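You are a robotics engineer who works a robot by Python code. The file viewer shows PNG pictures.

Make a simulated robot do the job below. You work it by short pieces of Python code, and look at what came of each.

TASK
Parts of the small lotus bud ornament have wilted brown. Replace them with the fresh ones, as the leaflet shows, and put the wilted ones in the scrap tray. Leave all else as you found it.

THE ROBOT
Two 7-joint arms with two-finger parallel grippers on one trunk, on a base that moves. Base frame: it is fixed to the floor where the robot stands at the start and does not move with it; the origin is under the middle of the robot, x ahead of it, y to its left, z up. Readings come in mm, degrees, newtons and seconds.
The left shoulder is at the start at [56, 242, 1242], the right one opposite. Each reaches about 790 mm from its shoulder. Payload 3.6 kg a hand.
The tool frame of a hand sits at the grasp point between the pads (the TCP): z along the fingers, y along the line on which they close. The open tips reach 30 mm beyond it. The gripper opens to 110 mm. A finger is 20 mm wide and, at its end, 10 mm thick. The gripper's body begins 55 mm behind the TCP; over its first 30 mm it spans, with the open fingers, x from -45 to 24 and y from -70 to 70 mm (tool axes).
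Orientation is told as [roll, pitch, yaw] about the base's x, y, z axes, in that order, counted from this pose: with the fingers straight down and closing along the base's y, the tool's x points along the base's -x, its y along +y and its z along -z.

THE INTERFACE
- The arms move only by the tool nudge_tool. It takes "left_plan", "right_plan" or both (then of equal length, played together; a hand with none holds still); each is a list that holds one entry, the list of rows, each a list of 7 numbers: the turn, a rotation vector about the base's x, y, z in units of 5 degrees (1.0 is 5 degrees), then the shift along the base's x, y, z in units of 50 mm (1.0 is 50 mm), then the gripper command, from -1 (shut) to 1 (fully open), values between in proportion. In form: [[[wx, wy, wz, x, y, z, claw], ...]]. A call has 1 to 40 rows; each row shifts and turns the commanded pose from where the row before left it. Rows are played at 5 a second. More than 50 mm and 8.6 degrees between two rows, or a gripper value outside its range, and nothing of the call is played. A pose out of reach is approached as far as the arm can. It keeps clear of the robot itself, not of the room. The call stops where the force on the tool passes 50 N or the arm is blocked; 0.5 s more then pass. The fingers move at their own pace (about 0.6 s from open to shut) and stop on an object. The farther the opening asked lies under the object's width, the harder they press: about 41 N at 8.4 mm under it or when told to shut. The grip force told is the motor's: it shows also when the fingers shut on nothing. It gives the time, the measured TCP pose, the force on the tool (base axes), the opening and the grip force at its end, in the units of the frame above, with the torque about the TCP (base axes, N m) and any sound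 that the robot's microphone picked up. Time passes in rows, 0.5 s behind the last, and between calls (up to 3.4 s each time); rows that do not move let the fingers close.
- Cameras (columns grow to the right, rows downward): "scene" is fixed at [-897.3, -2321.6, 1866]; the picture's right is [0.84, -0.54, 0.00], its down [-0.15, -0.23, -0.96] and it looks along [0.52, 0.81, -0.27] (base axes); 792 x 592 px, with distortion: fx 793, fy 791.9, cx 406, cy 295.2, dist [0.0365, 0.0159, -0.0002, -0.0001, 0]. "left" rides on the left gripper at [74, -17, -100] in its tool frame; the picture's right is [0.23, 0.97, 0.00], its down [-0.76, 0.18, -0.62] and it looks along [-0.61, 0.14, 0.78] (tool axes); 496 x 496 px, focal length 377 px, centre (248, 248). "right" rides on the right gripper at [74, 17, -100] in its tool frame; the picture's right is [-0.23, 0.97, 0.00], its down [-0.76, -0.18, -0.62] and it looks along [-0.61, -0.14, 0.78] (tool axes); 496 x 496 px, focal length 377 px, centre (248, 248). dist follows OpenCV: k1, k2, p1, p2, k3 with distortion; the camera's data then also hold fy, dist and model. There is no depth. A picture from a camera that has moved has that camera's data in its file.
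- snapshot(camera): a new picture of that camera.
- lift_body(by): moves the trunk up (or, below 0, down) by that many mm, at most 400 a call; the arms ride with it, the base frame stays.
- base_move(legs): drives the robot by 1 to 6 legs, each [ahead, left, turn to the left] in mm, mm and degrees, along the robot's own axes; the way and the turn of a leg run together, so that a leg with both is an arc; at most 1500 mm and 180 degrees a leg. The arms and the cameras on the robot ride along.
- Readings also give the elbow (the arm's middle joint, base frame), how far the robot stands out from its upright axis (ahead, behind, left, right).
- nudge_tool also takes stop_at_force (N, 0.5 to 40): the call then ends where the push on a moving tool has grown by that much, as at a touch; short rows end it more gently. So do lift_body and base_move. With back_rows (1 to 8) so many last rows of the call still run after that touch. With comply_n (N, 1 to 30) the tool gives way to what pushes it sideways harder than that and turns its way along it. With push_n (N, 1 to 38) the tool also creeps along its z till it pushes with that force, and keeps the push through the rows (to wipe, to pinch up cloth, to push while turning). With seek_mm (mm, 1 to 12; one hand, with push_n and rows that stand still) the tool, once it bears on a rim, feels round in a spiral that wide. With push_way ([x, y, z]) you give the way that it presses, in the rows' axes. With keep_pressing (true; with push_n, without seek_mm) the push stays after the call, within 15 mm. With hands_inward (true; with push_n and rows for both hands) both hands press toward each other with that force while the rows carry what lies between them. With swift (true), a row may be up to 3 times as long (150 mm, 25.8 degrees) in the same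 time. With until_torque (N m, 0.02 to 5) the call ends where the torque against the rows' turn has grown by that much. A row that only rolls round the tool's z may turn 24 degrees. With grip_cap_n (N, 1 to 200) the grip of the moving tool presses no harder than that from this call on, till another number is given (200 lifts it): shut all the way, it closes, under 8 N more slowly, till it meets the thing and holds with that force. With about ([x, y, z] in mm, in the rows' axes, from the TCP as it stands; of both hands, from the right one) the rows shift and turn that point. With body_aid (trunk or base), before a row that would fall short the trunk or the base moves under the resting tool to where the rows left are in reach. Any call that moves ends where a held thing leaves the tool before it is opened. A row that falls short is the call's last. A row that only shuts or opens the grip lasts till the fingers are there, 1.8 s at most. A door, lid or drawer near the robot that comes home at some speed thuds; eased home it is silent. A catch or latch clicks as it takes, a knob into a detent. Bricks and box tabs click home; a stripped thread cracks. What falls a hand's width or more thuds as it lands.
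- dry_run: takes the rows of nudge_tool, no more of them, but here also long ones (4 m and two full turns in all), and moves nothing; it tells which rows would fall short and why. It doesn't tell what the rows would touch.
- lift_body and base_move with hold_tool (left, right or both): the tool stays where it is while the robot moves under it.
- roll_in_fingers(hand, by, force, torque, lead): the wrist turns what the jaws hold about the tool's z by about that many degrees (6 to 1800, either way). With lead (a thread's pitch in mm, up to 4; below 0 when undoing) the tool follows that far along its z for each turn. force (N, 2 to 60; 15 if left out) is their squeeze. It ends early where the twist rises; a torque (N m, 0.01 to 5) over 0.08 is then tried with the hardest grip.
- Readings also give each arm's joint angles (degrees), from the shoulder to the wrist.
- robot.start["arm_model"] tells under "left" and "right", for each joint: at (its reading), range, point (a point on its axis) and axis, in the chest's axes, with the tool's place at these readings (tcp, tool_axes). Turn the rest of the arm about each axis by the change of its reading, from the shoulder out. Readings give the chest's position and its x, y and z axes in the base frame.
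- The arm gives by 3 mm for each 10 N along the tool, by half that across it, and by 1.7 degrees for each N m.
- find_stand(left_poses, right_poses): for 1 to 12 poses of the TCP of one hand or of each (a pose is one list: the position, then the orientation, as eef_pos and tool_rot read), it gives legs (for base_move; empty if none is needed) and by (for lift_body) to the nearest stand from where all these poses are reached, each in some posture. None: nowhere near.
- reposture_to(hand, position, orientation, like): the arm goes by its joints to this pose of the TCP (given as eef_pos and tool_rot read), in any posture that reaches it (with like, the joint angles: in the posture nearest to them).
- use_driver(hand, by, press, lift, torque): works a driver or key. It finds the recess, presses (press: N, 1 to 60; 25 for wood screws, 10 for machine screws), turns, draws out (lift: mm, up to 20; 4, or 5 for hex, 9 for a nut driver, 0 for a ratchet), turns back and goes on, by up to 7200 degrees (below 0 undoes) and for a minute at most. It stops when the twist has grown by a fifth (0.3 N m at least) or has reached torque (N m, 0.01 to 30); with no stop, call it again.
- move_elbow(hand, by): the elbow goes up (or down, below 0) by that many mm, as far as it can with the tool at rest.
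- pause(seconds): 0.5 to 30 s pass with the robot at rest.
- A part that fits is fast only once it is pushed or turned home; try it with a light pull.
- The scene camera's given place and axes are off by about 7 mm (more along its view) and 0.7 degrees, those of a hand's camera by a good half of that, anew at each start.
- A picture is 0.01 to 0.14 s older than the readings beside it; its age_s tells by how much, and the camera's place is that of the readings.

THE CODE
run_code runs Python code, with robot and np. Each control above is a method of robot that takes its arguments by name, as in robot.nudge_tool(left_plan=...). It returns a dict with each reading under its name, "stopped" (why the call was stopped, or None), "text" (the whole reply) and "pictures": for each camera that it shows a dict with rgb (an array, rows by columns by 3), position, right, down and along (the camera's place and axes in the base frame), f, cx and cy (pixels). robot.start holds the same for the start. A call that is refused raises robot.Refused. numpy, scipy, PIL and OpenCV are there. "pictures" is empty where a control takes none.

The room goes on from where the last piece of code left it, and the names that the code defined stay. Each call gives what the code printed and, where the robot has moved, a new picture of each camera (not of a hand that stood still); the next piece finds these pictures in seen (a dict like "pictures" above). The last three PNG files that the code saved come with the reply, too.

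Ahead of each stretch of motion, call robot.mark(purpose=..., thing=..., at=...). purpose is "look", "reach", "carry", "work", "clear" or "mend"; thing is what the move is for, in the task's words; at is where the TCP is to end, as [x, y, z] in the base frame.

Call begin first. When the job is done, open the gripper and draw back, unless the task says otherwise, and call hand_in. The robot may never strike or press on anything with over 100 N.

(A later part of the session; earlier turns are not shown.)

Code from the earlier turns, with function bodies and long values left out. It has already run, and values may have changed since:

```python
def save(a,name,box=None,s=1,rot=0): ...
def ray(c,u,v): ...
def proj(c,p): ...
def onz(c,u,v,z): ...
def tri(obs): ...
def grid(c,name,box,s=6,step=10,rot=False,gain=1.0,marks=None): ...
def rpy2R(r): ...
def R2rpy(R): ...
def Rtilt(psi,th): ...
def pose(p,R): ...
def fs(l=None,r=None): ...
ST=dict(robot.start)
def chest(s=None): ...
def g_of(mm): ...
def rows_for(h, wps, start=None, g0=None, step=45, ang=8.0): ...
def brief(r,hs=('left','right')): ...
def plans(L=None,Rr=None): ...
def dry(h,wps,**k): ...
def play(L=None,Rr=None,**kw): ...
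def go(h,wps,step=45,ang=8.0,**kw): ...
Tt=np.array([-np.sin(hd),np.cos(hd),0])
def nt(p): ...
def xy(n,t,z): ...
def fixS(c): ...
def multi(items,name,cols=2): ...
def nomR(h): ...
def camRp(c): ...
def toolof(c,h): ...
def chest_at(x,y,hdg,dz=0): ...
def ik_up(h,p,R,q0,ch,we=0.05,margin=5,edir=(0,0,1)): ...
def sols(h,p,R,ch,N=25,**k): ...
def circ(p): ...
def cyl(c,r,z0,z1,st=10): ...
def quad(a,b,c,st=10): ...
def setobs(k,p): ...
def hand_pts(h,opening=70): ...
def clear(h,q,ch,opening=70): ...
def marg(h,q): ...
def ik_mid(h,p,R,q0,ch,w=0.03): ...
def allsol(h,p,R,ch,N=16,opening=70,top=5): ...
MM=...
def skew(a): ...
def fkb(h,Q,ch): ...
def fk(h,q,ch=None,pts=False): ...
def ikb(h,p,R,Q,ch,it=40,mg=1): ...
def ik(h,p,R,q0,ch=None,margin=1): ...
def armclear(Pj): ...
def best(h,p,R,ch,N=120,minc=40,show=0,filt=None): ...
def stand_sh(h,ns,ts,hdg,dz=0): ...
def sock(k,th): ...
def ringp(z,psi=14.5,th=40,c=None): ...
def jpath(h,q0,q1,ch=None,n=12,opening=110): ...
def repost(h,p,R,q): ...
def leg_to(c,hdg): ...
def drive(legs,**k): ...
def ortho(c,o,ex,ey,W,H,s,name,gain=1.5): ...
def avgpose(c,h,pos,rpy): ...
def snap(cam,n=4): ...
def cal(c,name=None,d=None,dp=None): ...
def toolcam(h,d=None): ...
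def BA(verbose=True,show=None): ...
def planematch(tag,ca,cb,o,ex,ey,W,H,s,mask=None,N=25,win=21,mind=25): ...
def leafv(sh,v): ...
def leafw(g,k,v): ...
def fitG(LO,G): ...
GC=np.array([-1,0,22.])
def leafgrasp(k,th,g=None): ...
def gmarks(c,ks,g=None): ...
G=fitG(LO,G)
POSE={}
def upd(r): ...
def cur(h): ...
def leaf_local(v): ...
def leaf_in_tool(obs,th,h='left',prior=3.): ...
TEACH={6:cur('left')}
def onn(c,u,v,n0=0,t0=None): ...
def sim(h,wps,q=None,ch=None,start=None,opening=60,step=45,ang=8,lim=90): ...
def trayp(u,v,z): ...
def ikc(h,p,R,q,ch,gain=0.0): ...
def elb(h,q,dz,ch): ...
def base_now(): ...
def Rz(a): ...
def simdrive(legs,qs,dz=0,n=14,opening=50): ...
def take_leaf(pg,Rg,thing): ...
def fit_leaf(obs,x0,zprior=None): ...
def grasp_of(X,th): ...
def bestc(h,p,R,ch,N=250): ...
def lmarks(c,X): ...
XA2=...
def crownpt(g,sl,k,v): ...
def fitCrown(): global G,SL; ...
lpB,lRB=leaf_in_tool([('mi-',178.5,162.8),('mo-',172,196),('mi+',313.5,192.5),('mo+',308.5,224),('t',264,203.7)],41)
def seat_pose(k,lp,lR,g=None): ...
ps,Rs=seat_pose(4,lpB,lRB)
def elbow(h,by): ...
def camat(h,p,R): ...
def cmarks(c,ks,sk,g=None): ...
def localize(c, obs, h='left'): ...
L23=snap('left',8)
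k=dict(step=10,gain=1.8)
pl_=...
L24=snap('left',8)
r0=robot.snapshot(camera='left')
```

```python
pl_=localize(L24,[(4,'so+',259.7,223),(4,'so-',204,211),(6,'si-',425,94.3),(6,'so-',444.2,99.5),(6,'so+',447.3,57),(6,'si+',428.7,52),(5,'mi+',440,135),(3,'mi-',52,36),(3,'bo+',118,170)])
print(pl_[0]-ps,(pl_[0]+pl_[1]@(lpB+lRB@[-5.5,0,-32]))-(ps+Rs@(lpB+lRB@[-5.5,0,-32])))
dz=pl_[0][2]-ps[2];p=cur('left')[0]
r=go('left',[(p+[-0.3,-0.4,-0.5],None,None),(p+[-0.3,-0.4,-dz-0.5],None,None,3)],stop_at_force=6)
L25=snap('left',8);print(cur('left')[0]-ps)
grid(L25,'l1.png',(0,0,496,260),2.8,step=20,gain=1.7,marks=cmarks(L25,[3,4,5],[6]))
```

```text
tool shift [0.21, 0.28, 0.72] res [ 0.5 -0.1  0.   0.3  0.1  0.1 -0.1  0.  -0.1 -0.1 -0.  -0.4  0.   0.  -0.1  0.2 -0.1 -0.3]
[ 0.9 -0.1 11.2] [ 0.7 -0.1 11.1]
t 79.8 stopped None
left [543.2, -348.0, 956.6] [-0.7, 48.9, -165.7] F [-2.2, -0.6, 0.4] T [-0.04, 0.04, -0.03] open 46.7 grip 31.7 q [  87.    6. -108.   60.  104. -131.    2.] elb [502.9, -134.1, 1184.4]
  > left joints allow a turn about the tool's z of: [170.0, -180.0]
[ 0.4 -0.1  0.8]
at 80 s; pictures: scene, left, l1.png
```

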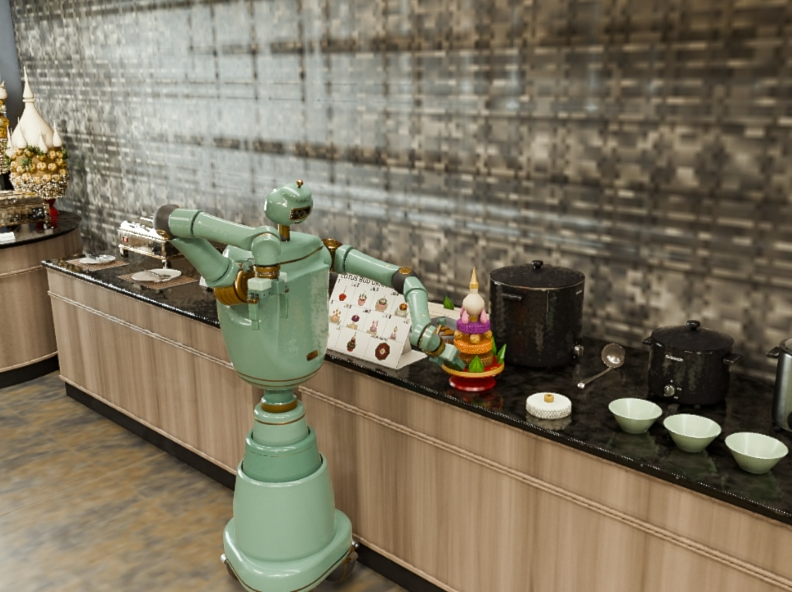

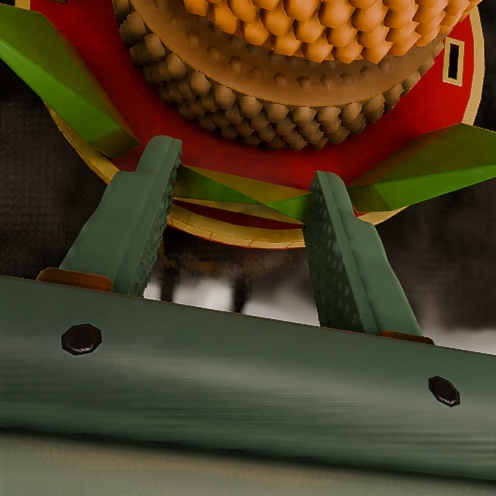

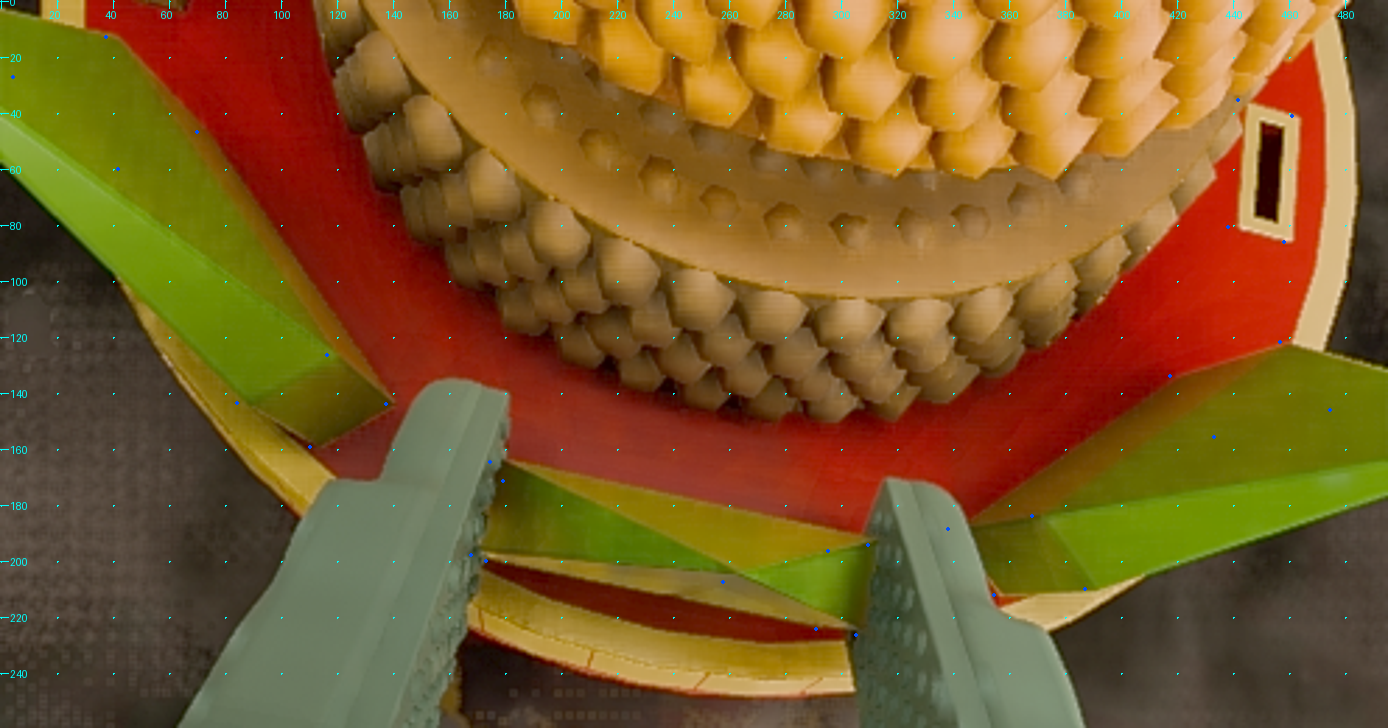

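```python
p=cur('left')[0]
r=go('left',[(p+[-0.3,-0.1,-2],None,None,1)],stop_at_force=4)
robot.mark(purpose='clear',thing='fresh leaf in the front slot',at=[float(a) for a in ps-55*Rs[:,2]])
p,R=cur('left')
r=play([[0.]*6+[g_of(61)]]*2+rows_for('left',[(p-55*R[:,2]+[0,0,5],None,None,30)],g0=g_of(61)))
L26=snap('left',6)
grid(L26,'l1.png',(20,0,490,200),2.9,step=20,gain=1.7,marks=cmarks(L26,[3,4,5],[6]))
def leafgrasp(k,th,g=None):
    g=G if g is None else g
    a=np.radians(g[3]+45*k);c=np.array([g[0]+93.4*np.cos(a),g[1]+93.4*np.sin(a),g[2]+19.5]);R=Rtilt(np.degrees(a)+180,th);return c-R@GC,R
for th in(52,56,60):
    pl,Rl=leafgrasp(2,th);print(th)
    wl=[(xy(385,-420,1050),Rtilt(-15,50),None),(xy(460,-345,1075),Rtilt(-55,th),None),(pl-60*Rl[:,2],Rl,None)]
    q=sim('left',wl+[(pl,None,None)])
    q=elb('left',q,100,chest());print(np.round(q),clear('left',q,chest(),60)['leaflet'])
```

```text
t 81.2 stopped stopped in row 3 (left hand): the force on the tool changed by as much as was asked; the commanded pose now lies on the row's line, as far along as the tool got
left [543.7, -349.0, 955.1] [-0.7, 49.0, -165.6] F [-1.7, 0.7, 1.3] T [-0.05, -0.02, 0.0] open 46.7 grip 31.1 q [  87.    6. -108.   59.  104. -131.    2.] elb [501.5, -133.8, 1185.4]
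  > left joints allow a turn about the tool's z of: [170.0, -180.0]
  > stopped in row 3 (left hand): the force on the tool changed by as much as was asked; the commanded pose now lies on the row's line, as far along as the tool got
t 82.7 stopped None
left [502.9, -361.2, 997.0] [-0.7, 49.0, -165.7] F [0.1, -0.4, -0.4] T [0.02, 0.02, -0.02] open 60.5 grip 0.0 q [  92.    1. -108.   59.  115. -138.    8.] elb [479.2, -147.1, 1209.0]
  > left joints allow a turn about the tool's z of: [190.0, -180.0]
52
[ 385. -420. 1050.] 4 r q [  97.   25. -100.  107.  108. -135.   -2.] err 0.0 dq 16 E [ 541. -239. 1245.] {'stack': (65, 'hand')}
[ 460. -345. 1075.] 6 r q [  84.   62.  -81.  138.   81. -107.  -63.] err 0.0 dq 13 E [ 670.  -85. 1212.] {'stack': (70, 'hand'), 'leaflet': (57, 'upper')}
[ 535. -349. 1007.] 3 r q [  71.   79.  -81.  127.   66.  -61. -116.] err 0.0 dq 18 E [ 692.    9. 1209.] {'stack': (61, 'hand'), 'leaflet': (26, 'fore')}
[ 534. -386.  960.] 2 r q [  67.   70.  -83.  117.   59.  -56. -117.] err 0.0 dq 5 E [ 683.  -29. 1182.] {'stack': (20, 'hand'), 'leaflet': (-9, 'fore'), 'counter': (89, 'hand')}
[ 117.   61. -144.  117.   45.  -37.  -94.] (17.016149551869674, 'fore')
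56
[ 385. -420. 1050.] 4 r q [  97.   25. -100.  107.  108. -135.   -2.] err 0.0 dq 16 E [ 541. -239. 1245.] {'stack': (65, 'hand')}
[ 460. -345. 1075.] 6 r q [  84.   61.  -79.  136.   87. -108.  -65.] err 0.0 dq 13 E [ 669.  -88. 1211.] {'stack': (71, 'hand'), 'leaflet': (57, 'upper')}
[ 535. -354. 1011.] 3 r q [  70.   76.  -76.  125.   74.  -67. -119.] err 0.0 dq 18 E [ 690.   -3. 1204.] {'stack': (57, 'hand'), 'leaflet': (32, 'fore')}
[ 534. -387.  961.] 2 r q [  66.   69.  -78.  115.   67.  -62. -120.] err 0.0 dq 5 E [ 680.  -36. 1177.] {'stack': (20, 'hand'), 'leaflet': (-5, 'fore'), 'counter': (89, 'hand')}
[ 115.   61. -139.  115.   58.  -41. -104.] (23.165607843214936, 'fore')
60
[ 385. -420. 1050.] 4 r q [  97.   25. -100.  107.  108. -135.   -2.] err 0.0 dq 16 E [ 541. -239. 1245.] {'stack': (65, 'hand')}
[ 460. -345. 1075.] 6 r q [  84.   60.  -77.  134.   93. -110.  -66.] err 0.0 dq 13 E [ 667.  -92. 1211.] {'stack': (71, 'hand'), 'leaflet': (57, 'upper')}
[ 535. -359. 1014.] 3 r q [  69.   74.  -72.  122.   81.  -74. -120.] err 0.0 dq 18 E [ 687.  -16. 1198.] {'stack': (54, 'hand'), 'leaflet': (36, 'fore')}
[ 534. -389.  962.] 2 r q [  65.   67.  -74.  113.   74.  -68. -122.] err 0.0 dq 5 E [ 677.  -44. 1172.] {'stack': (13, 'hand'), 'leaflet': (-3, 'fore'), 'counter': (89, 'hand')}
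[ 112.   61. -134.  113.   69.  -45. -112.] (28.879138540725094, 'fore')
at 83 s; pictures: scene, left, l1.png
```

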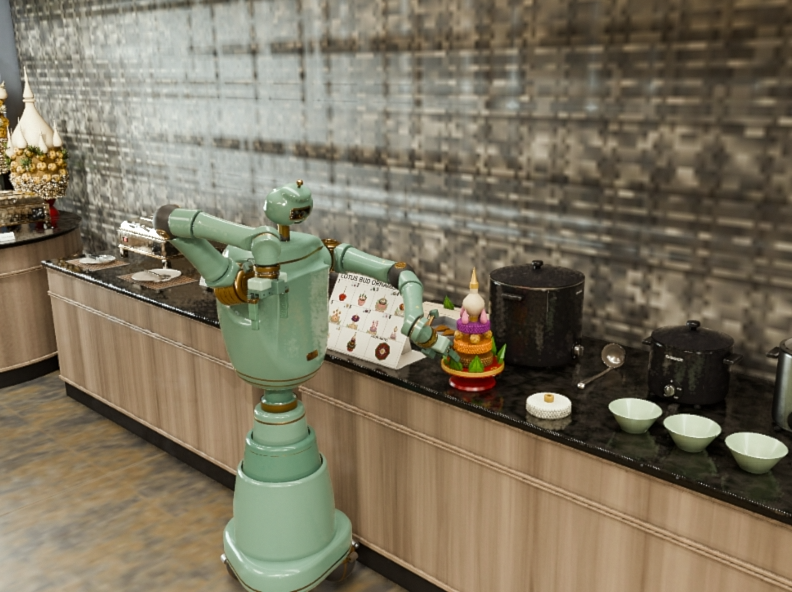

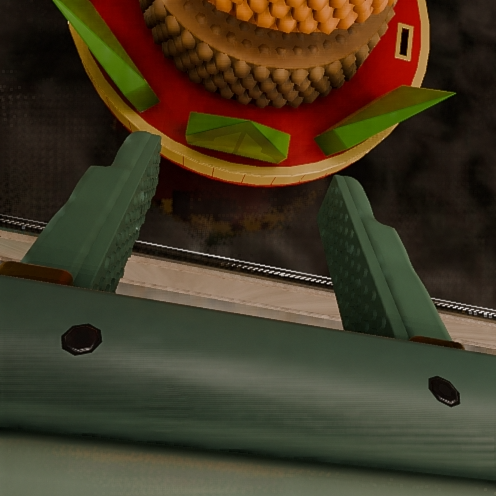

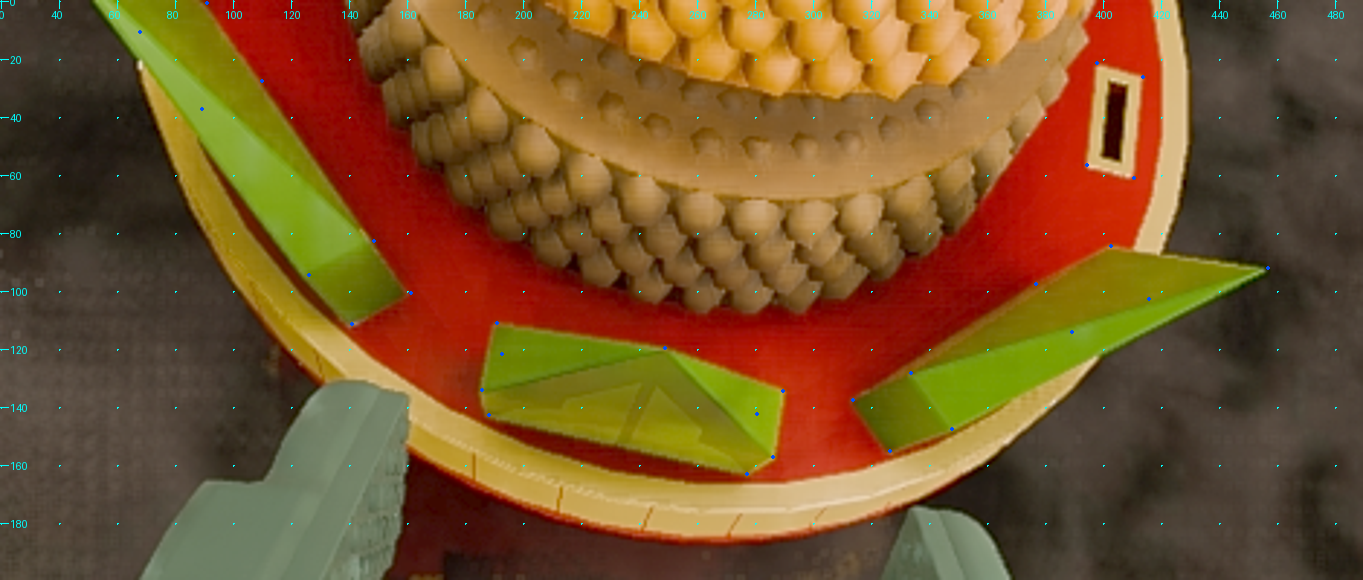

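```python
cb,hb=base_now();q0=np.array(ST['left_joint angles'])
pl,Rl=leafgrasp(2,56)
for dz in(60,90):
  ch=chest_at(cb[0],cb[1],hb,dz)
  for up in(0,1):
    print('---',dz,up)
    q=q0 if up else ik('left',*cur('left'),q0,ch)[0]
    wl=[(xy(395,-420,1100),Rtilt(-15,50),None),(xy(480,-345,1100),Rtilt(-55,56),None),(pl-60*Rl[:,2],Rl,None)]
    q=sim('left',wl+[(pl,None,None)],q=q,ch=ch)
    for e in(40,80):
        q2=elb('left',q,e,ch);print(e,np.round(q2),clear('left',q2,ch,60)['leaflet'])
  pA,RA=grasp_of(np.r_[XA2[:3],199.5],56);print('A',bestc('left',pA,RA,ch))
```

```text
--- 60 0
[ 395. -420. 1100.] 4 r q [  96.   26. -100.  108.  105. -133.   -4.] err 0.0 dq 20 E [ 548. -233. 1297.] {'stack': (63, 'hand')}
[ 480. -345. 1100.] 6 r q [ 82.  65. -84. 134.  78. -98. -71.] err 0.0 dq 13 E [ 675.  -68. 1266.] {'stack': (69, 'hand')}
[ 535. -354. 1011.] 3 r q [  69.   74.  -87.  121.   62.  -57. -117.] err 0.0 dq 16 E [ 687.  -13. 1251.] {'stack': (57, 'hand'), 'leaflet': (45, 'hand')}
[ 534. -387.  961.] 2 r q [  66.   65.  -88.  109.   56.  -52. -118.] err 0.0 dq 6 E [ 673.  -48. 1224.] {'stack': (20, 'hand'), 'leaflet': (10, 'fore'), 'counter': (89, 'hand')}
40 [  86.   64. -114.  109.   52.  -44. -109.] (19.970199808158526, 'fore')
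80 [ 103.   58. -136.  109.   45.  -37.  -97.] (29.890484748871458, 'fore')
--- 60 1
[ 395. -420. 1100.] 4 r q [  96.   26. -100.  108.  105. -133.   -4.] err 0.0 dq 16 E [ 548. -233. 1296.] {'stack': (70, 'hand')}
[ 480. -345. 1100.] 6 r q [ 81.  65. -84. 134.  78. -99. -71.] err 0.0 dq 13 E [ 675.  -68. 1265.] {'stack': (69, 'hand')}
[ 535. -354. 1011.] 3 r q [  69.   74.  -86.  121.   62.  -57. -117.] err 0.0 dq 16 E [ 686.  -13. 1251.] {'stack': (57, 'hand'), 'leaflet': (45, 'hand')}
[ 534. -387.  961.] 2 r q [  66.   65.  -88.  109.   56.  -52. -118.] err 0.0 dq 6 E [ 673.  -48. 1224.] {'stack': (20, 'hand'), 'leaflet': (10, 'fore'), 'counter': (89, 'hand')}
40 [  86.   64. -113.  109.   52.  -44. -109.] (19.914783705518182, 'fore')
80 [ 103.   58. -136.  109.   45.  -37.  -97.] (29.832036994094423, 'fore')
A (105, [5.0, 85.0, -95.0, 40.0])
--- 90 0
[ 395. -420. 1100.] 4 r q [  92.   26. -101.  106.   99. -131.   -4.] err 0.0 dq 22 E [ 546. -233. 1306.] {'stack': (63, 'hand')}
[ 480. -345. 1100.] 6 r q [ 82.  64. -91. 133.  70. -93. -70.] err 0.0 dq 13 E [ 674.  -69. 1292.] {'stack': (69, 'hand')}
[ 535. -354. 1011.] 3 r q [  71.   72.  -95.  118.   55.  -52. -114.] err 0.0 dq 15 E [ 684.  -23. 1278.] {'stack': (57, 'hand'), 'leaflet': (45, 'hand')}
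[ 534. -387.  961.] 2 r q [  68.   63.  -96.  105.   50.  -46. -115.] err 0.0 dq 6 E [ 669.  -60. 1251.] {'stack': (20, 'hand'), 'leaflet': (18, 'fore'), 'counter': (89, 'hand')}
40 [  87.   60. -120.  105.   44.  -39. -103.] (26.62251951686862, 'fore')
80 [ 102.   53. -142.  105.   33.  -32.  -85.] (37.774924562315476, 'fore')
--- 90 1
[ 395. -420. 1100.] 4 r q [  92.   26. -102.  106.   99. -131.   -5.] err 0.0 dq 15 E [ 546. -233. 1307.] {'stack': (70, 'hand')}
[ 480. -345. 1100.] 6 r q [ 82.  64. -91. 133.  70. -93. -70.] err 0.0 dq 13 E [ 674.  -70. 1293.] {'stack': (69, 'hand')}
[ 535. -354. 1011.] 3 r q [  72.   72.  -95.  118.   55.  -52. -114.] err 0.0 dq 15 E [ 684.  -23. 1279.] {'stack': (57, 'hand'), 'leaflet': (45, 'hand')}
[ 534. -387.  961.] 2 r q [  68.   63.  -96.  105.   50.  -46. -114.] err 0.0 dq 6 E [ 669.  -60. 1252.] {'stack': (20, 'hand'), 'leaflet': (18, 'fore'), 'counter': (89, 'hand')}
40 [  87.   60. -121.  105.   44.  -39. -102.] (26.870519709228233, 'fore')
80 [ 102.   53. -142.  105.   33.  -32.  -84.] (38.07628949905701, 'fore')
A (85, [3.0, 76.0, -93.0, 27.0])
at 83 s; pictures: none, as the robot has not moved
```

```python
pl,Rl=leafgrasp(2,58)
for e1,zz in((60,1075),(110,1075),(60,1130)):
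    print('---',e1,zz)
    q=sim('left',[(xy(385,-420,1050),Rtilt(0,50),None),(xy(470,-340,zz),Rtilt(-40,58),None)])
    q=elb('left',q,e1,chest());print(np.round(q))
    q=sim('left',[(pl-60*Rl[:,2],Rl,None),(pl,None,None),(pl+[0,0,25],None,None),(pl+[0,0,55]+20*Tt,None,None),(xy(560,-335,1130),Rtilt(-55,58),None),(xy(680,-325,1160),Rtilt(-25,56),None),(xy(830,-235,1120),Rtilt(-5,55),None),(trayp(0,60,990),None,None)],q=q)
```

```text
--- 60 1075
[ 385. -420. 1050.] 3 r q [ 101.   19. -105.   99.  120. -138.   12.] err 0.0 dq 16 E [ 515. -251. 1263.] {'stack': (65, 'hand')}
[ 470. -340. 1075.] 6 r q [  85.   57.  -79.  134.   97. -122.  -44.] err 0.0 dq 13 E [ 661. -106. 1212.] {'stack': (67, 'hand'), 'leaflet': (62, 'upper')}
[ 107.   57. -104.  134.   93. -107.  -45.]
[ 535. -356. 1012.] 5 r q [  93.   75. -101.  124.   76.  -64. -118.] err 0.0 dq 15 E [ 691.  -16. 1232.] {'stack': (56, 'hand'), 'leaflet': (44, 'fore')}
[ 534. -388.  961.] 2 r q [  87.   68. -103.  114.   69.  -56. -117.] err 0.0 dq 5 E [ 681.  -53. 1214.] {'stack': (18, 'hand'), 'leaflet': (9, 'fore'), 'counter': (89, 'hand')}
[ 534. -388.  986.] 1 r q [  90.   69. -102.  116.   73.  -60. -118.] err 0.0 dq 5 E [ 683.  -49. 1223.] {'stack': (22, 'hand'), 'leaflet': (26, 'fore')}
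[ 534. -368. 1016.] 1 r q [  94.   73. -101.  122.   78.  -64. -118.] err 0.0 dq 6 E [ 689.  -27. 1233.] {'stack': (45, 'hand'), 'leaflet': (47, 'fore')}
[ 560. -335. 1130.] 3 r q [110.  77. -95. 129.  98. -94. -91.] err 0.0 dq 10 E [ 692.   -2. 1263.] {'stack': (50, 'hand'), 'leaflet': (47, 'hand')}
[ 680. -325. 1160.] 4 r q [ 114.   80.  -95.  116.  100. -108.  -75.] err 0.0 dq 4 E [ 693.   15. 1265.] {'stack': (75, 'hand'), 'leaflet': (59, 'hand')}
[ 830. -235. 1120.] 4 r q [ 111.   95.  -98.  104.   89. -100.  -83.] err 0.0 dq 5 E [ 689.   89. 1239.] {'leaflet': (88, 'upper'), 'pot': (76, 'hand')}
[846. -50. 990.] 6 r q [ 108.  127. -113.  113.   68.  -69. -105.] err 0.0 dq 6 E [ 609.  241. 1197.] {'leaflet': (40, 'fore')}
--- 110 1075
[ 385. -420. 1050.] 3 r q [ 101.   19. -105.   99.  120. -138.   12.] err 0.0 dq 16 E [ 515. -251. 1263.] {'stack': (65, 'hand')}
[ 470. -340. 1075.] 6 r q [  85.   57.  -79.  134.   97. -122.  -44.] err 0.0 dq 13 E [ 661. -106. 1212.] {'stack': (67, 'hand'), 'leaflet': (62, 'upper')}
[ 123.   53. -122.  134.   91.  -94.  -46.]
[ 535. -356. 1012.] 5 r q [ 112.   73. -122.  124.   75.  -58. -116.] err 0.0 dq 15 E [ 689.  -23. 1259.] {'stack': (56, 'hand'), 'leaflet': (44, 'hand')}
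[ 534. -388.  961.] 2 r q [ 104.   65. -123.  114.   66.  -49. -113.] err 0.0 dq 5 E [ 678.  -68. 1248.] {'stack': (18, 'hand'), 'leaflet': (18, 'fore'), 'counter': (89, 'hand')}
[ 534. -388.  986.] 1 r q [ 108.   66. -123.  116.   72.  -52. -115.] err 0.0 dq 5 E [ 680.  -61. 1257.] {'stack': (22, 'hand'), 'leaflet': (36, 'fore')}
[ 534. -368. 1016.] 1 r q [ 113.   71. -123.  122.   76.  -57. -116.] err 0.0 dq 6 E [ 687.  -35. 1264.] {'stack': (45, 'hand'), 'leaflet': (54, 'fore')}
[ 560. -335. 1130.] 3 r q [ 131.   76. -118.  129.   97.  -87.  -92.] err 0.0 dq 10 E [ 689.    1. 1289.] {'stack': (50, 'hand'), 'leaflet': (47, 'hand')}
[ 680. -325. 1160.] 4 r q [ 135.   79. -119.  116.  100. -103.  -76.] err 0.0 dq 4 E [ 691.   18. 1285.] {'stack': (75, 'hand'), 'leaflet': (59, 'hand')}
[ 830. -235. 1120.] 4 r q [ 136.   96. -121.  104.   89. -102.  -83.] err 0.0 dq 5 E [ 689.   88. 1228.] {'leaflet': (79, 'upper'), 'pot': (76, 'hand')}
[846. -50. 990.] 6 r q [ 133.  135. -118.  113.   69.  -86. -113.] err 0.0 dq 7 E [ 585.  228. 1109.] {'leaflet': (-37, 'upper')}
--- 60 1130
[ 385. -420. 1050.] 3 r q [ 101.   19. -105.   99.  120. -138.   12.] err 0.0 dq 16 E [ 515. -251. 1263.] {'stack': (65, 'hand')}
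[ 470. -340. 1130.] 6 r q [  93.   57.  -76.  133.  111. -129.  -41.] err 0.0 dq 12 E [ 660. -111. 1240.] {'stack': (71, 'hand'), 'leaflet': (89, 'upper')}
[ 115.   57. -101.  133.  105. -111.  -47.]
[ 535. -356. 1012.] 5 r q [  91.   75.  -98.  124.   77.  -64. -118.] err 0.0 dq 15 E [ 691.  -15. 1229.] {'stack': (56, 'hand'), 'leaflet': (43, 'fore')}
[ 534. -388.  961.] 2 r q [  85.   68. -100.  114.   69.  -57. -118.] err 0.0 dq 5 E [ 681.  -52. 1211.] {'stack': (18, 'hand'), 'leaflet': (8, 'fore'), 'counter': (89, 'hand')}
[ 534. -388.  986.] 1 r q [  88.   69.  -99.  116.   74.  -60. -118.] err 0.0 dq 5 E [ 683.  -48. 1219.] {'stack': (22, 'hand'), 'leaflet': (25, 'fore')}
[ 534. -368. 1016.] 1 r q [  92.   73.  -98.  122.   78.  -65. -118.] err 0.0 dq 6 E [ 689.  -26. 1230.] {'stack': (45, 'hand'), 'leaflet': (46, 'fore')}
[ 560. -335. 1130.] 3 r q [107.  77. -92. 129.  98. -94. -91.] err 0.0 dq 10 E [ 692.   -3. 1261.] {'stack': (50, 'hand'), 'leaflet': (47, 'hand')}
[ 680. -325. 1160.] 4 r q [ 111.   80.  -93.  116.  100. -109.  -75.] err 0.0 dq 4 E [ 693.   14. 1263.] {'stack': (75, 'hand'), 'leaflet': (59, 'hand')}
[ 830. -235. 1120.] 4 r q [108.  95. -95. 104.  89. -99. -83.] err 0.0 dq 5 E [ 689.   89. 1241.] {'leaflet': (89, 'upper'), 'pot': (76, 'hand')}
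[846. -50. 990.] 6 r q [ 105.  126. -112.  113.   68.  -67. -104.] err 0.0 dq 6 E [ 612.  240. 1206.] {'leaflet': (47, 'fore')}
at 83 s; pictures: none, as the robot has not moved
```

```python
pl,Rl=leafgrasp(2,55);pA,RA=grasp_of(np.r_[XA2[:3],199.5],55)
for nc,tc,hdg in((122,40,-35),(122,0,-35),(122,-20,-25),(122,110,-55)):
    c=xy(nc,tc,0);ch=chest_at(c[0],c[1],hdg,0);print('---',nc,tc,hdg,nt(ch[0]+ch[1]@MM['left']['pt'][1]))
    q=sim('left',[(xy(470,-335,1075),Rtilt(-40,55),None),(pl-60*Rl[:,2],Rl,None),(pl,None,None),(pl+[0,0,55]+20*Tt,None,None),(xy(560,-335,1140),Rtilt(-55,55),None),(xy(680,-300,1175),Rtilt(-25,55),None),(xy(820,-180,1150),Rtilt(-5,55),None),(trayp(0,55,990),None,None),(trayp(0,55,908),None,None),(trayp(0,55,980),None,None),(pA-60*RA[:,2],RA,None),(pA,None,None)],q=q0,ch=ch,lim=70)
```

```text
--- 122 40 -35 [ 347.1  145.6 1242. ]
[ 470. -335. 1075.] 11 r q [  87.   22.  -83.  109.   85. -110.  -65.] err 0.0 dq 9 E [ 603.  -31. 1201.] {'stack': (17, 'hand'), 'leaflet': (42, 'upper')}
[ 535. -352. 1010.] 5 r q [  75.   33.  -75.   97.   80.  -73. -136.] err 0.0 dq 15 E [ 624.   33. 1149.] {'stack': (58, 'hand'), 'leaflet': (-9, 'upper')}
[ 534. -387.  961.] 2 r q [  71.   26.  -76.   85.   75.  -67. -143.] err 0.0 dq 6 E [ 601.    4. 1125.] {'stack': (20, 'hand'), 'leaflet': (-33, 'upper')}
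[ 534. -367. 1016.] 2 r q [  76.   30.  -75.   94.   81.  -74. -137.] err 0.0 dq 5 E [ 619.   19. 1151.] {'stack': (35, 'hand'), 'leaflet': (-23, 'upper')}
[ 560. -335. 1140.] 3 r q [  91.   34.  -74.  103.   92.  -95. -104.] err 0.0 dq 12 E [ 637.   27. 1228.] {'stack': (51, 'hand'), 'leaflet': (17, 'upper')}
[ 680. -300. 1175.] 4 r q [  98.   39.  -77.   92.   95. -106.  -86.] err 0.0 dq 5 E [ 645.   49. 1259.] {'leaflet': (63, 'hand')}
[ 820. -180. 1150.] 5 r q [  95.   55.  -77.   88.   90. -103.  -87.] err 0.0 dq 4 E [ 660.  137. 1245.] {}
[845. -55. 990.] 5 r q [ 74.  75. -81.  98.  70. -71. -96.] err 0.0 dq 8 E [ 641.  249. 1206.] {'leaflet': (56, 'upper')}
[845. -55. 908.] 2 r q [ 66.  70. -85.  91.  59. -59. -93.] err 0.0 dq 6 E [ 642.  231. 1179.] {'leaflet': (27, 'upper'), 'counter': (36, 'hand')}
[845. -55. 980.] 2 r q [ 73.  75. -82.  97.  69. -69. -95.] err 0.0 dq 5 E [ 641.  247. 1203.] {'leaflet': (41, 'fore')}
[972. 160. 958.] 6 r q [  68.   82.  -84.   67.   79.  -52. -111.] err 0.0 dq 8 E [ 626.  286. 1213.] {'leaflet': (57, 'fore')}
[1007.  161.  909.] 2 r q [  65.   70.  -84.   44.   87.  -43. -128.] err 0.0 dq 13 E [ 641.  231. 1175.] {'leaflet': (24, 'upper'), 'counter': (37, 'hand')}
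--- 122 0 -35 [ 347.1  105.6 1242. ]
[ 470. -335. 1075.] 11 r q [  87.   27.  -83.  119.   87. -114.  -60.] err 0.0 dq 10 E [ 618.  -46. 1200.] {'stack': (-2, 'hand'), 'leaflet': (40, 'upper')}
[ 535. -352. 1010.] 5 r q [  72.   40.  -74.  107.   79.  -75. -134.] err 0.0 dq 15 E [ 635.   29. 1146.] {'stack': (58, 'hand'), 'leaflet': (-6, 'upper')}
[ 534. -387.  961.] 2 r q [  68.   33.  -75.   96.   73.  -69. -139.] err 0.0 dq 6 E [ 616.    1. 1120.] {'stack': (20, 'hand'), 'leaflet': (-38, 'upper')}
[ 534. -367. 1016.] 2 r q [  73.   37.  -73.  104.   80.  -76. -134.] err 0.0 dq 4 E [ 632.   15. 1147.] {'stack': (35, 'hand'), 'leaflet': (-22, 'upper')}
[ 560. -335. 1140.] 3 r q [  90.   41.  -73.  112.   94.  -97. -101.] err 0.0 dq 12 E [ 648.   21. 1224.] {'stack': (51, 'hand'), 'leaflet': (18, 'upper')}
[ 680. -300. 1175.] 4 r q [  97.   46.  -76.  101.   97. -108.  -83.] err 0.0 dq 5 E [ 654.   46. 1255.] {'leaflet': (63, 'hand')}
[ 820. -180. 1150.] 5 r q [  93.   62.  -74.   95.   91. -103.  -88.] err 0.0 dq 4 E [ 659.  136. 1241.] {}
[845. -55. 990.] 5 r q [ 72.  82. -81. 101.  70. -67. -99.] err 0.0 dq 8 E [ 628.  241. 1216.] {'leaflet': (59, 'fore')}
[845. -55. 908.] 2 r q [ 64.  76. -85.  94.  58. -55. -94.] err 0.0 dq 6 E [ 634.  221. 1190.] {'leaflet': (30, 'fore'), 'counter': (36, 'hand')}
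[845. -55. 980.] 2 r q [ 71.  81. -82. 101.  68. -65. -98.] err 0.0 dq 5 E [ 629.  239. 1214.] {'leaflet': (42, 'fore')}
[972. 160. 958.] 6 r q [  67.   86.  -85.   66.   82.  -47. -117.] err 0.0 dq 9 E [ 617.  263. 1220.] {'leaflet': (59, 'fore')}
[1007.  161.  909.] 2 r q [  63.   73.  -85.   42.   93.  -39. -136.] err 0.0 dq 14 E [ 637.  207. 1179.] {'leaflet': (24, 'upper'), 'counter': (37, 'hand')}
--- 122 -20 -25 [ 325.3  123.1 1242. ]
[ 470. -335. 1075.] 12 r q [  85.   18.  -82.  114.   85. -111.  -67.] err 0.0 dq 9 E [ 596.  -26. 1191.] {'stack': (33, 'hand'), 'leaflet': (33, 'upper')}
[ 535. -352. 1010.] 5 r q [  72.   28.  -74.  100.   81.  -76. -140.] err 0.0 dq 15 E [ 607.   36. 1135.] {'stack': (58, 'hand'), 'leaflet': (-25, 'upper')}
[ 534. -387.  961.] 2 r q [  69.   21.  -75.   88.   76.  -70. -146.] err 0.0 dq 6 E [ 585.    7. 1111.] {'stack': (20, 'hand'), 'leaflet': (-31, 'upper')}
[ 534. -367. 1016.] 2 r q [  73.   25.  -73.   97.   82.  -77. -140.] err 0.0 dq 5 E [ 603.   22. 1138.] {'stack': (35, 'hand'), 'leaflet': (-29, 'upper')}
[ 560. -335. 1140.] 3 r q [  90.   29.  -72.  105.   93.  -96. -107.] err 0.0 dq 12 E [ 624.   30. 1220.] {'stack': (51, 'hand'), 'leaflet': (2, 'upper')}
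[ 680. -300. 1175.] 4 r q [  97.   33.  -75.   94.   95. -105.  -89.] err 0.0 dq 5 E [ 630.   49. 1254.] {'leaflet': (63, 'hand')}
[ 820. -180. 1150.] 5 r q [  93.   48.  -74.   86.   89. -101.  -93.] err 0.0 dq 4 E [ 639.  130. 1238.] {}
[845. -55. 990.] 5 r q [  72.   67.  -76.   94.   71.  -71. -104.] err 0.0 dq 7 E [ 611.  239. 1188.] {'leaflet': (32, 'upper')}
[845. -55. 908.] 2 r q [  64.   63.  -79.   87.   60.  -59. -103.] err 0.0 dq 6 E [ 610.  224. 1158.] {'leaflet': (-1, 'fore'), 'counter': (36, 'hand')}
[845. -55. 980.] 2 r q [  71.   67.  -77.   94.   70.  -69. -104.] err 0.0 dq 5 E [ 611.  238. 1185.] {'leaflet': (15, 'fore')}
[972. 160. 958.] 6 r q [  68.   70.  -75.   58.   79.  -55. -123.] err 0.0 dq 10 E [ 603.  257. 1187.] {'leaflet': (32, 'fore')}
[1007.  161.  909.] 2 r q [  68.   52.  -72.   22.   89.  -45. -150.] err 0.0 dq 23 E [ 622.  168. 1150.] {'leaflet': (-8, 'upper'), 'counter': (37, 'hand')}
--- 122 110 -55 [ 369.6  132.3 1242. ]
[ 470. -335. 1075.] 8 r q [  89.   41.  -84.  113.   87. -111.  -58.] err 0.0 dq 12 E [ 624.  -49. 1216.] {'stack': (38, 'hand'), 'leaflet': (57, 'upper')}
[ 535. -352. 1010.] 5 r q [  76.   54.  -77.  103.   79.  -68. -129.] err 0.0 dq 15 E [ 655.   21. 1177.] {'stack': (58, 'hand'), 'leaflet': (21, 'fore')}
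[ 534. -387.  961.] 2 r q [  72.   47.  -78.   91.   74.  -62. -134.] err 0.0 dq 6 E [ 635.   -8. 1152.] {'stack': (20, 'hand'), 'leaflet': (-10, 'fore')}
[ 534. -367. 1016.] 2 r q [  77.   52.  -77.  100.   80.  -69. -130.] err 0.0 dq 5 E [ 650.    9. 1178.] {'stack': (35, 'hand'), 'leaflet': (6, 'fore')}
[ 560. -335. 1140.] 3 r q [ 93.  55. -76. 108.  93. -96. -98.] err 0.0 dq 11 E [ 661.   17. 1238.] {'stack': (51, 'hand'), 'leaflet': (43, 'hand')}
[ 680. -300. 1175.] 4 r q [  99.   60.  -79.   99.   97. -110.  -80.] err 0.0 dq 5 E [ 670.   43. 1259.] {'leaflet': (63, 'hand')}
[ 820. -180. 1150.] 5 r q [  96.   78.  -79.   95.   92. -105.  -82.] err 0.0 dq 4 E [ 683.  141. 1248.] {}
[845. -55. 990.] 5 r q [ 79.  98. -94. 105.  69. -65. -88.] err 0.0 dq 9 E [ 662.  245. 1244.] {}
[845. -55. 908.] 2 r q [  74.   91. -102.   98.   55.  -52.  -79.] err 0.0 dq 7 E [ 672.  213. 1227.] {'leaflet': (63, 'fore'), 'counter': (36, 'hand')}
[845. -55. 980.] 2 r q [ 79.  97. -95. 104.  67. -63. -87.] err 0.0 dq 6 E [ 663.  242. 1242.] {}
[972. 160. 958.] 6 r q [  76.  105. -104.   75.   79.  -43. -103.] err 0.0 dq 7 E [ 645.  282. 1254.] {}
[1007.  161.  909.] 2 r q [  74.   93. -116.   56.   94.  -29. -117.] err 0.0 dq 11 E [ 668.  226. 1226.] {'counter': (37, 'hand')}
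at 83 s; pictures: none, as the robot has not moved
```

```python
pl,Rl=leafgrasp(2,58)
robot.mark(purpose='reach',thing='wilted leaf on the left of the ornament',at=[float(a) for a in pl])
r=go('left',[(xy(385,-420,1050),Rtilt(0,50),None),(xy(470,-340,1075),Rtilt(-40,58),None)])
for e in(120,140,160):
    q=elb('left',np.array(ST['left_joint angles']),e,chest());print(e,np.round(q))
    q=sim('left',[(pl-60*Rl[:,2],Rl,None),(pl,None,None)],q=q)
```

```text
t 84.9 stopped None
left [549.9, -189.5, 1074.3] [0.0, 32.0, 139.7] F [-0.6, -0.7, 0.5] T [0.03, 0.0, 0.0] open 60.5 grip 0.0 q [  88.   59.  -81.  134.   98. -121.  -45.] elb [661.5, 88.7, 1218.1]
  > left joints allow a turn about the tool's z of: [130.0, -210.0]
120 [ 128.   52. -128.  134.   91.  -90.  -47.]
[ 535. -356. 1012.] 5 r q [ 118.   72. -128.  124.   75.  -56. -115.] err 0.0 dq 15 E [ 688.  -25. 1266.] {'stack': (56, 'hand'), 'leaflet': (43, 'hand')}
[ 534. -388.  961.] 2 r q [ 109.   64. -129.  115.   66.  -47. -112.] err 0.0 dq 5 E [ 676.  -71. 1256.] {'stack': (18, 'hand'), 'leaflet': (21, 'fore'), 'counter': (89, 'hand')}
140 [ 134.   50. -134.  134.   90.  -85.  -47.]
[ 535. -356. 1012.] 5 r q [ 124.   70. -136.  124.   74.  -53. -114.] err 0.0 dq 15 E [ 686.  -29. 1279.] {'stack': (56, 'hand'), 'leaflet': (43, 'hand')}
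[ 534. -388.  961.] 2 r q [ 113.   62. -135.  115.   65.  -44. -110.] err 0.0 dq 5 E [ 673.  -78. 1269.] {'stack': (18, 'hand'), 'leaflet': (25, 'fore'), 'counter': (89, 'hand')}
160 [ 138.   46. -140.  134.   88.  -80.  -47.]
[ 535. -356. 1012.] 5 r q [ 130.   68. -144.  124.   73.  -49. -113.] err 0.0 dq 15 E [ 682.  -35. 1295.] {'stack': (56, 'hand'), 'leaflet': (43, 'hand')}
[ 534. -388.  961.] 2 r q [ 118.   59. -141.  115.   63.  -41. -107.] err 0.0 dq 6 E [ 668.  -85. 1283.] {'stack': (18, 'hand'), 'leaflet': (29, 'fore'), 'counter': (89, 'hand')}
at 85 s; pictures: scene, left
```

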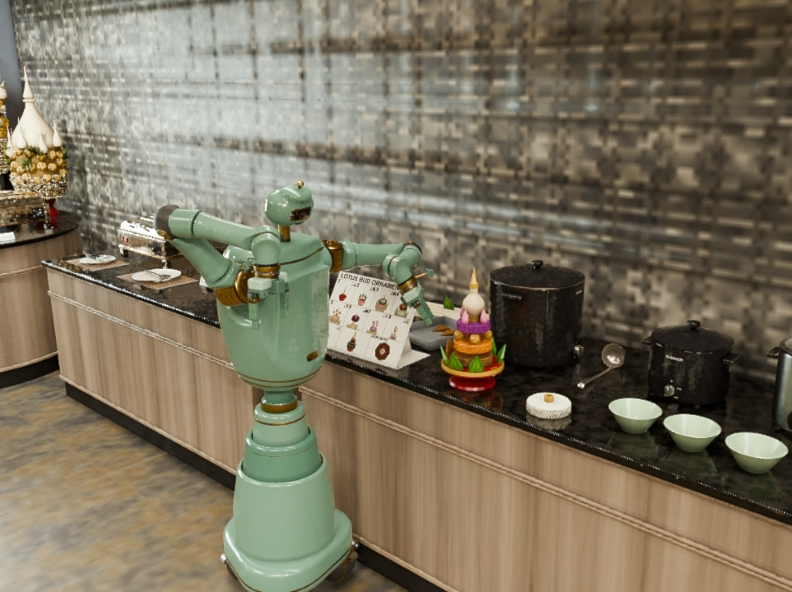

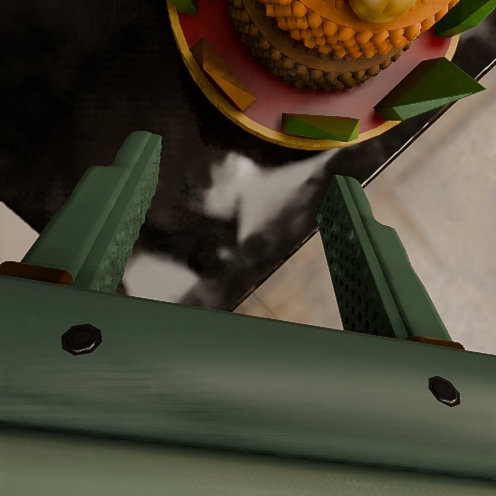

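```python
elbow('left',150)
r=go('left',[(pl-55*Rl[:,2],Rl,None)])
q=sim('left',[(pl,None,None)])
L27=snap('left',6);S27=snap('scene',4)
grid(L27,'l1.png',(20,0,490,200),2.9,step=20,gain=1.9,marks=cmarks(L27,[1,2,3],[]))
grid(S27,'s1.png',(340,220,510,390),5,step=20)
```

```text
t 86.6 stopped None
left [550.6, -189.6, 1073.1] [-0.1, 31.9, 139.9] F [0.4, 0.2, 0.5] T [0.0, -0.02, -0.02] open 60.5 grip 0.1 q [ 134.   49. -135.  134.   88.  -84.  -46.] elb [639.0, 76.9, 1359.5]
t 88.0 stopped None
left [614.4, -191.3, 1008.7] [-0.1, 31.9, 104.6] F [-0.5, -0.4, 0.9] T [0.03, 0.03, 0.01] open 60.5 grip 0.0 q [ 110.   73. -121.  123.   75.  -58. -115.] elb [664.3, 170.6, 1254.3]
  > left joints allow a turn about the tool's z of: [60.0, -290.0]
[ 534. -388.  961.] 2 r q [ 103.   65. -122.  114.   67.  -49. -113.] err 0.0 dq 5 E [ 678.  -67. 1246.] {'stack': (18, 'hand'), 'leaflet': (18, 'fore'), 'counter': (89, 'hand')}
at 88 s; pictures: scene, left, l1.png, s1.png
```

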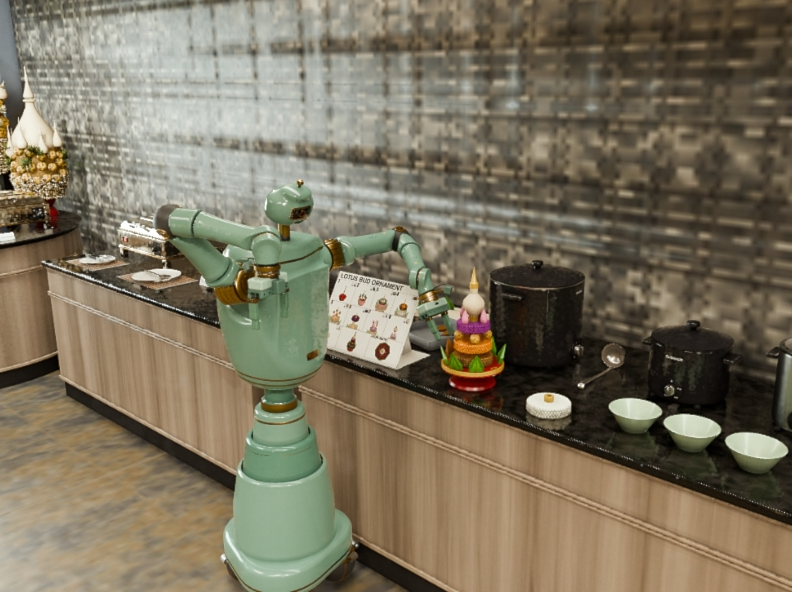

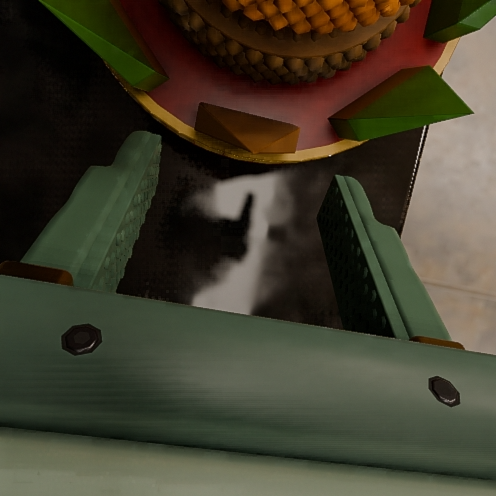

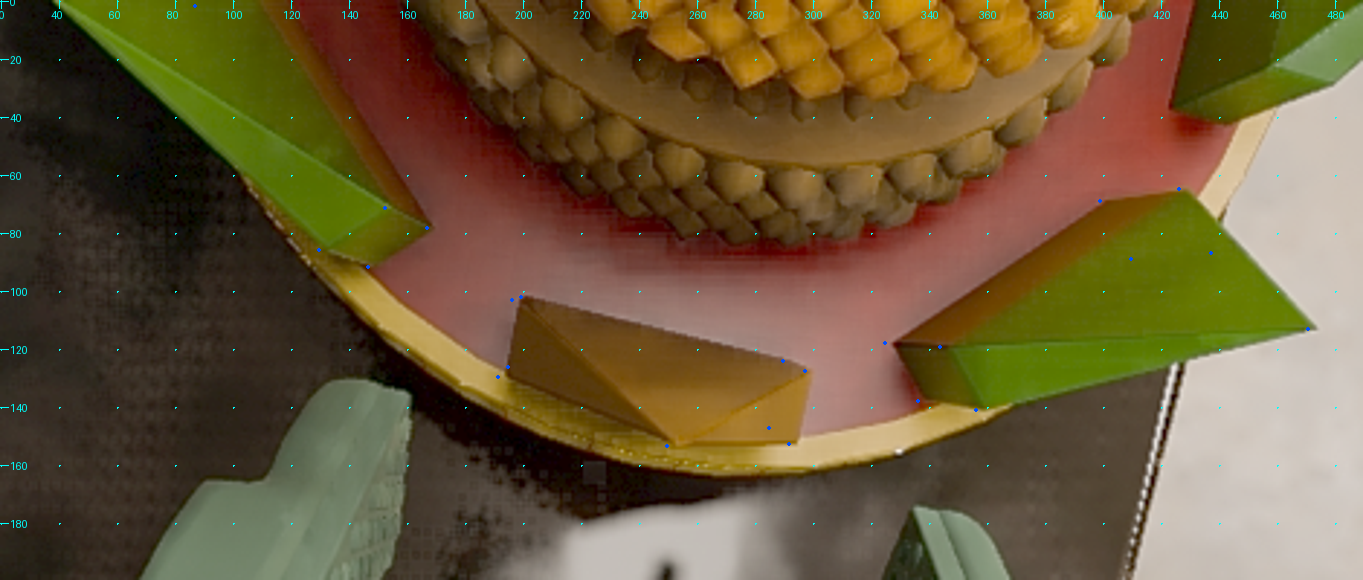

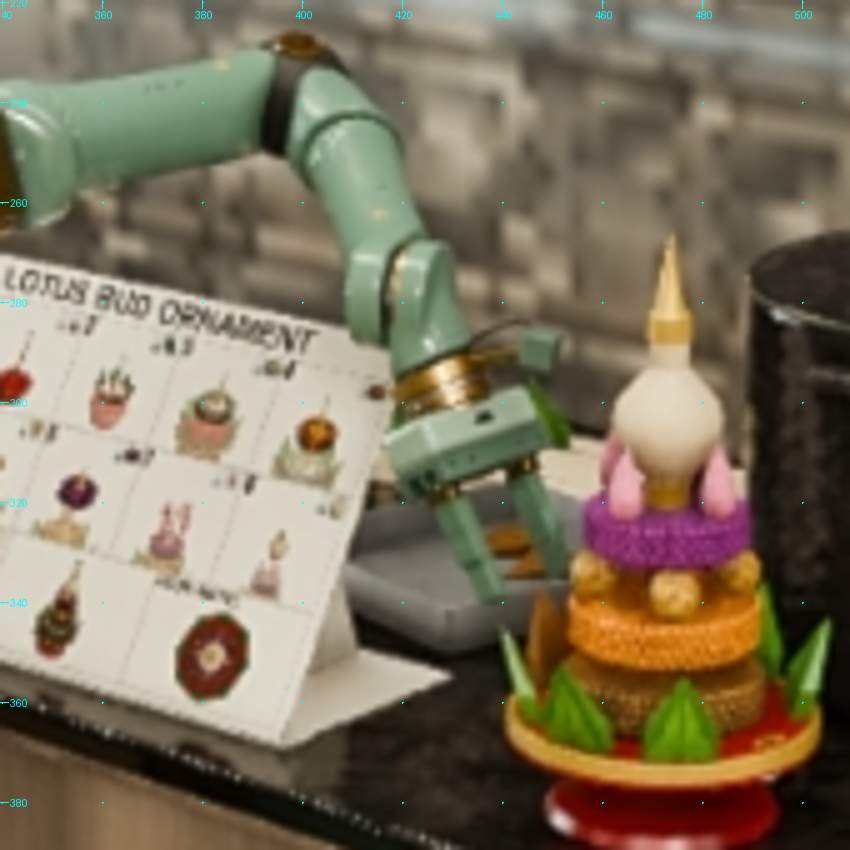

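```python
POSE['left']=localize(L27,[(2,'mi-',198.7,102.3),(2,'mo-',194,129),(2,'mi+',299.5,127),(2,'mo+',294.5,152.3),(2,'t',252.5,153),(1,'bi+',168.5,77.7),(1,'bo+',148.5,91),(3,'bi-',327,117.5),(3,'t',474,112.7),(3,'mi+',428.5,64),(3,'bi+',400,68.3)])
r=go('left',[(pl,Rl,None,28)],stop_at_force=5)
print(clear('left',ST['left_joint angles'],chest(),60))
if not r['stopped']:
    r=play([[0.]*6+[-1.]],grip_cap_n=28);L28=snap('left',4);S28=snap('scene',4);TEACH[2]=cur('left')
    if 44<ST['left_opening']<50:
        robot.mark(purpose='carry',thing='wilted leaf',at=[float(a) for a in trayp(0,55,908)])
        p,R=cur('left');u=np.r_[R[:2,2],0];u/=np.linalg.norm(u)
        r=go('left',[(p+[0,0,20],None,None,10),(p+[0,0,48]-27*u,None,None)])
        L29=snap('left',6)
        multi([(S28,(340,220,510,390),4,dict(step=20)),(L29,(120,90,380,260),3,dict(step=20,gain=1.8))],'l1.png')
```

```text
tool shift [0.91, 0.58, -0.34] res [-0.1  0.3 -0.3 -0.  -0.   0.2 -0.4  0.1  0.1 -0.3  0.3  0.1 -0.  -0.  -0.1 -0.1 -0.2 -0.2  0.   0.2  1.  -0.1]
t 90.7 stopped None
left [620.1, -221.7, 962.6] [-0.3, 32.3, 104.1] F [-0.3, 0.1, 0.0] T [0.0, -0.02, -0.02] open 60.5 grip 0.0 q [ 102.   65. -121.  115.   66.  -50. -113.] elb [669.4, 129.1, 1246.6]
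  > left joints allow a turn about the tool's z of: [70.0, -290.0]
{'stack': (18.062403947808, 'hand'), 'leaflet': (19.05670470971377, 'fore'), 'pot': (169.06637998383607, 'hand'), 'counter': (90.42383174749291, 'hand')}
t 91.7 stopped None
left [620.7, -220.4, 963.7] [-0.5, 32.3, 104.1] F [2.9, 1.4, 1.9] T [-0.01, -0.06, 0.07] open 46.9 grip 25.5 q [ 102.   65. -121.  115.   66.  -50. -113.] elb [669.4, 129.1, 1246.6]
  > left joints allow a turn about the tool's z of: [70.0, -290.0]
t 92.8 stopped None
left [611.9, -196.9, 1007.8] [-0.3, 32.3, 104.2] F [-0.3, 0.4, 0.0] T [-0.01, 0.01, 0.02] open 46.9 grip 25.5 q [ 109.   72. -120.  123.   74.  -58. -114.] elb [668.6, 164.9, 1257.4]
  > left joints allow a turn about the tool's z of: [60.0, -290.0]
at 93 s; pictures: scene, left, l1.png
```

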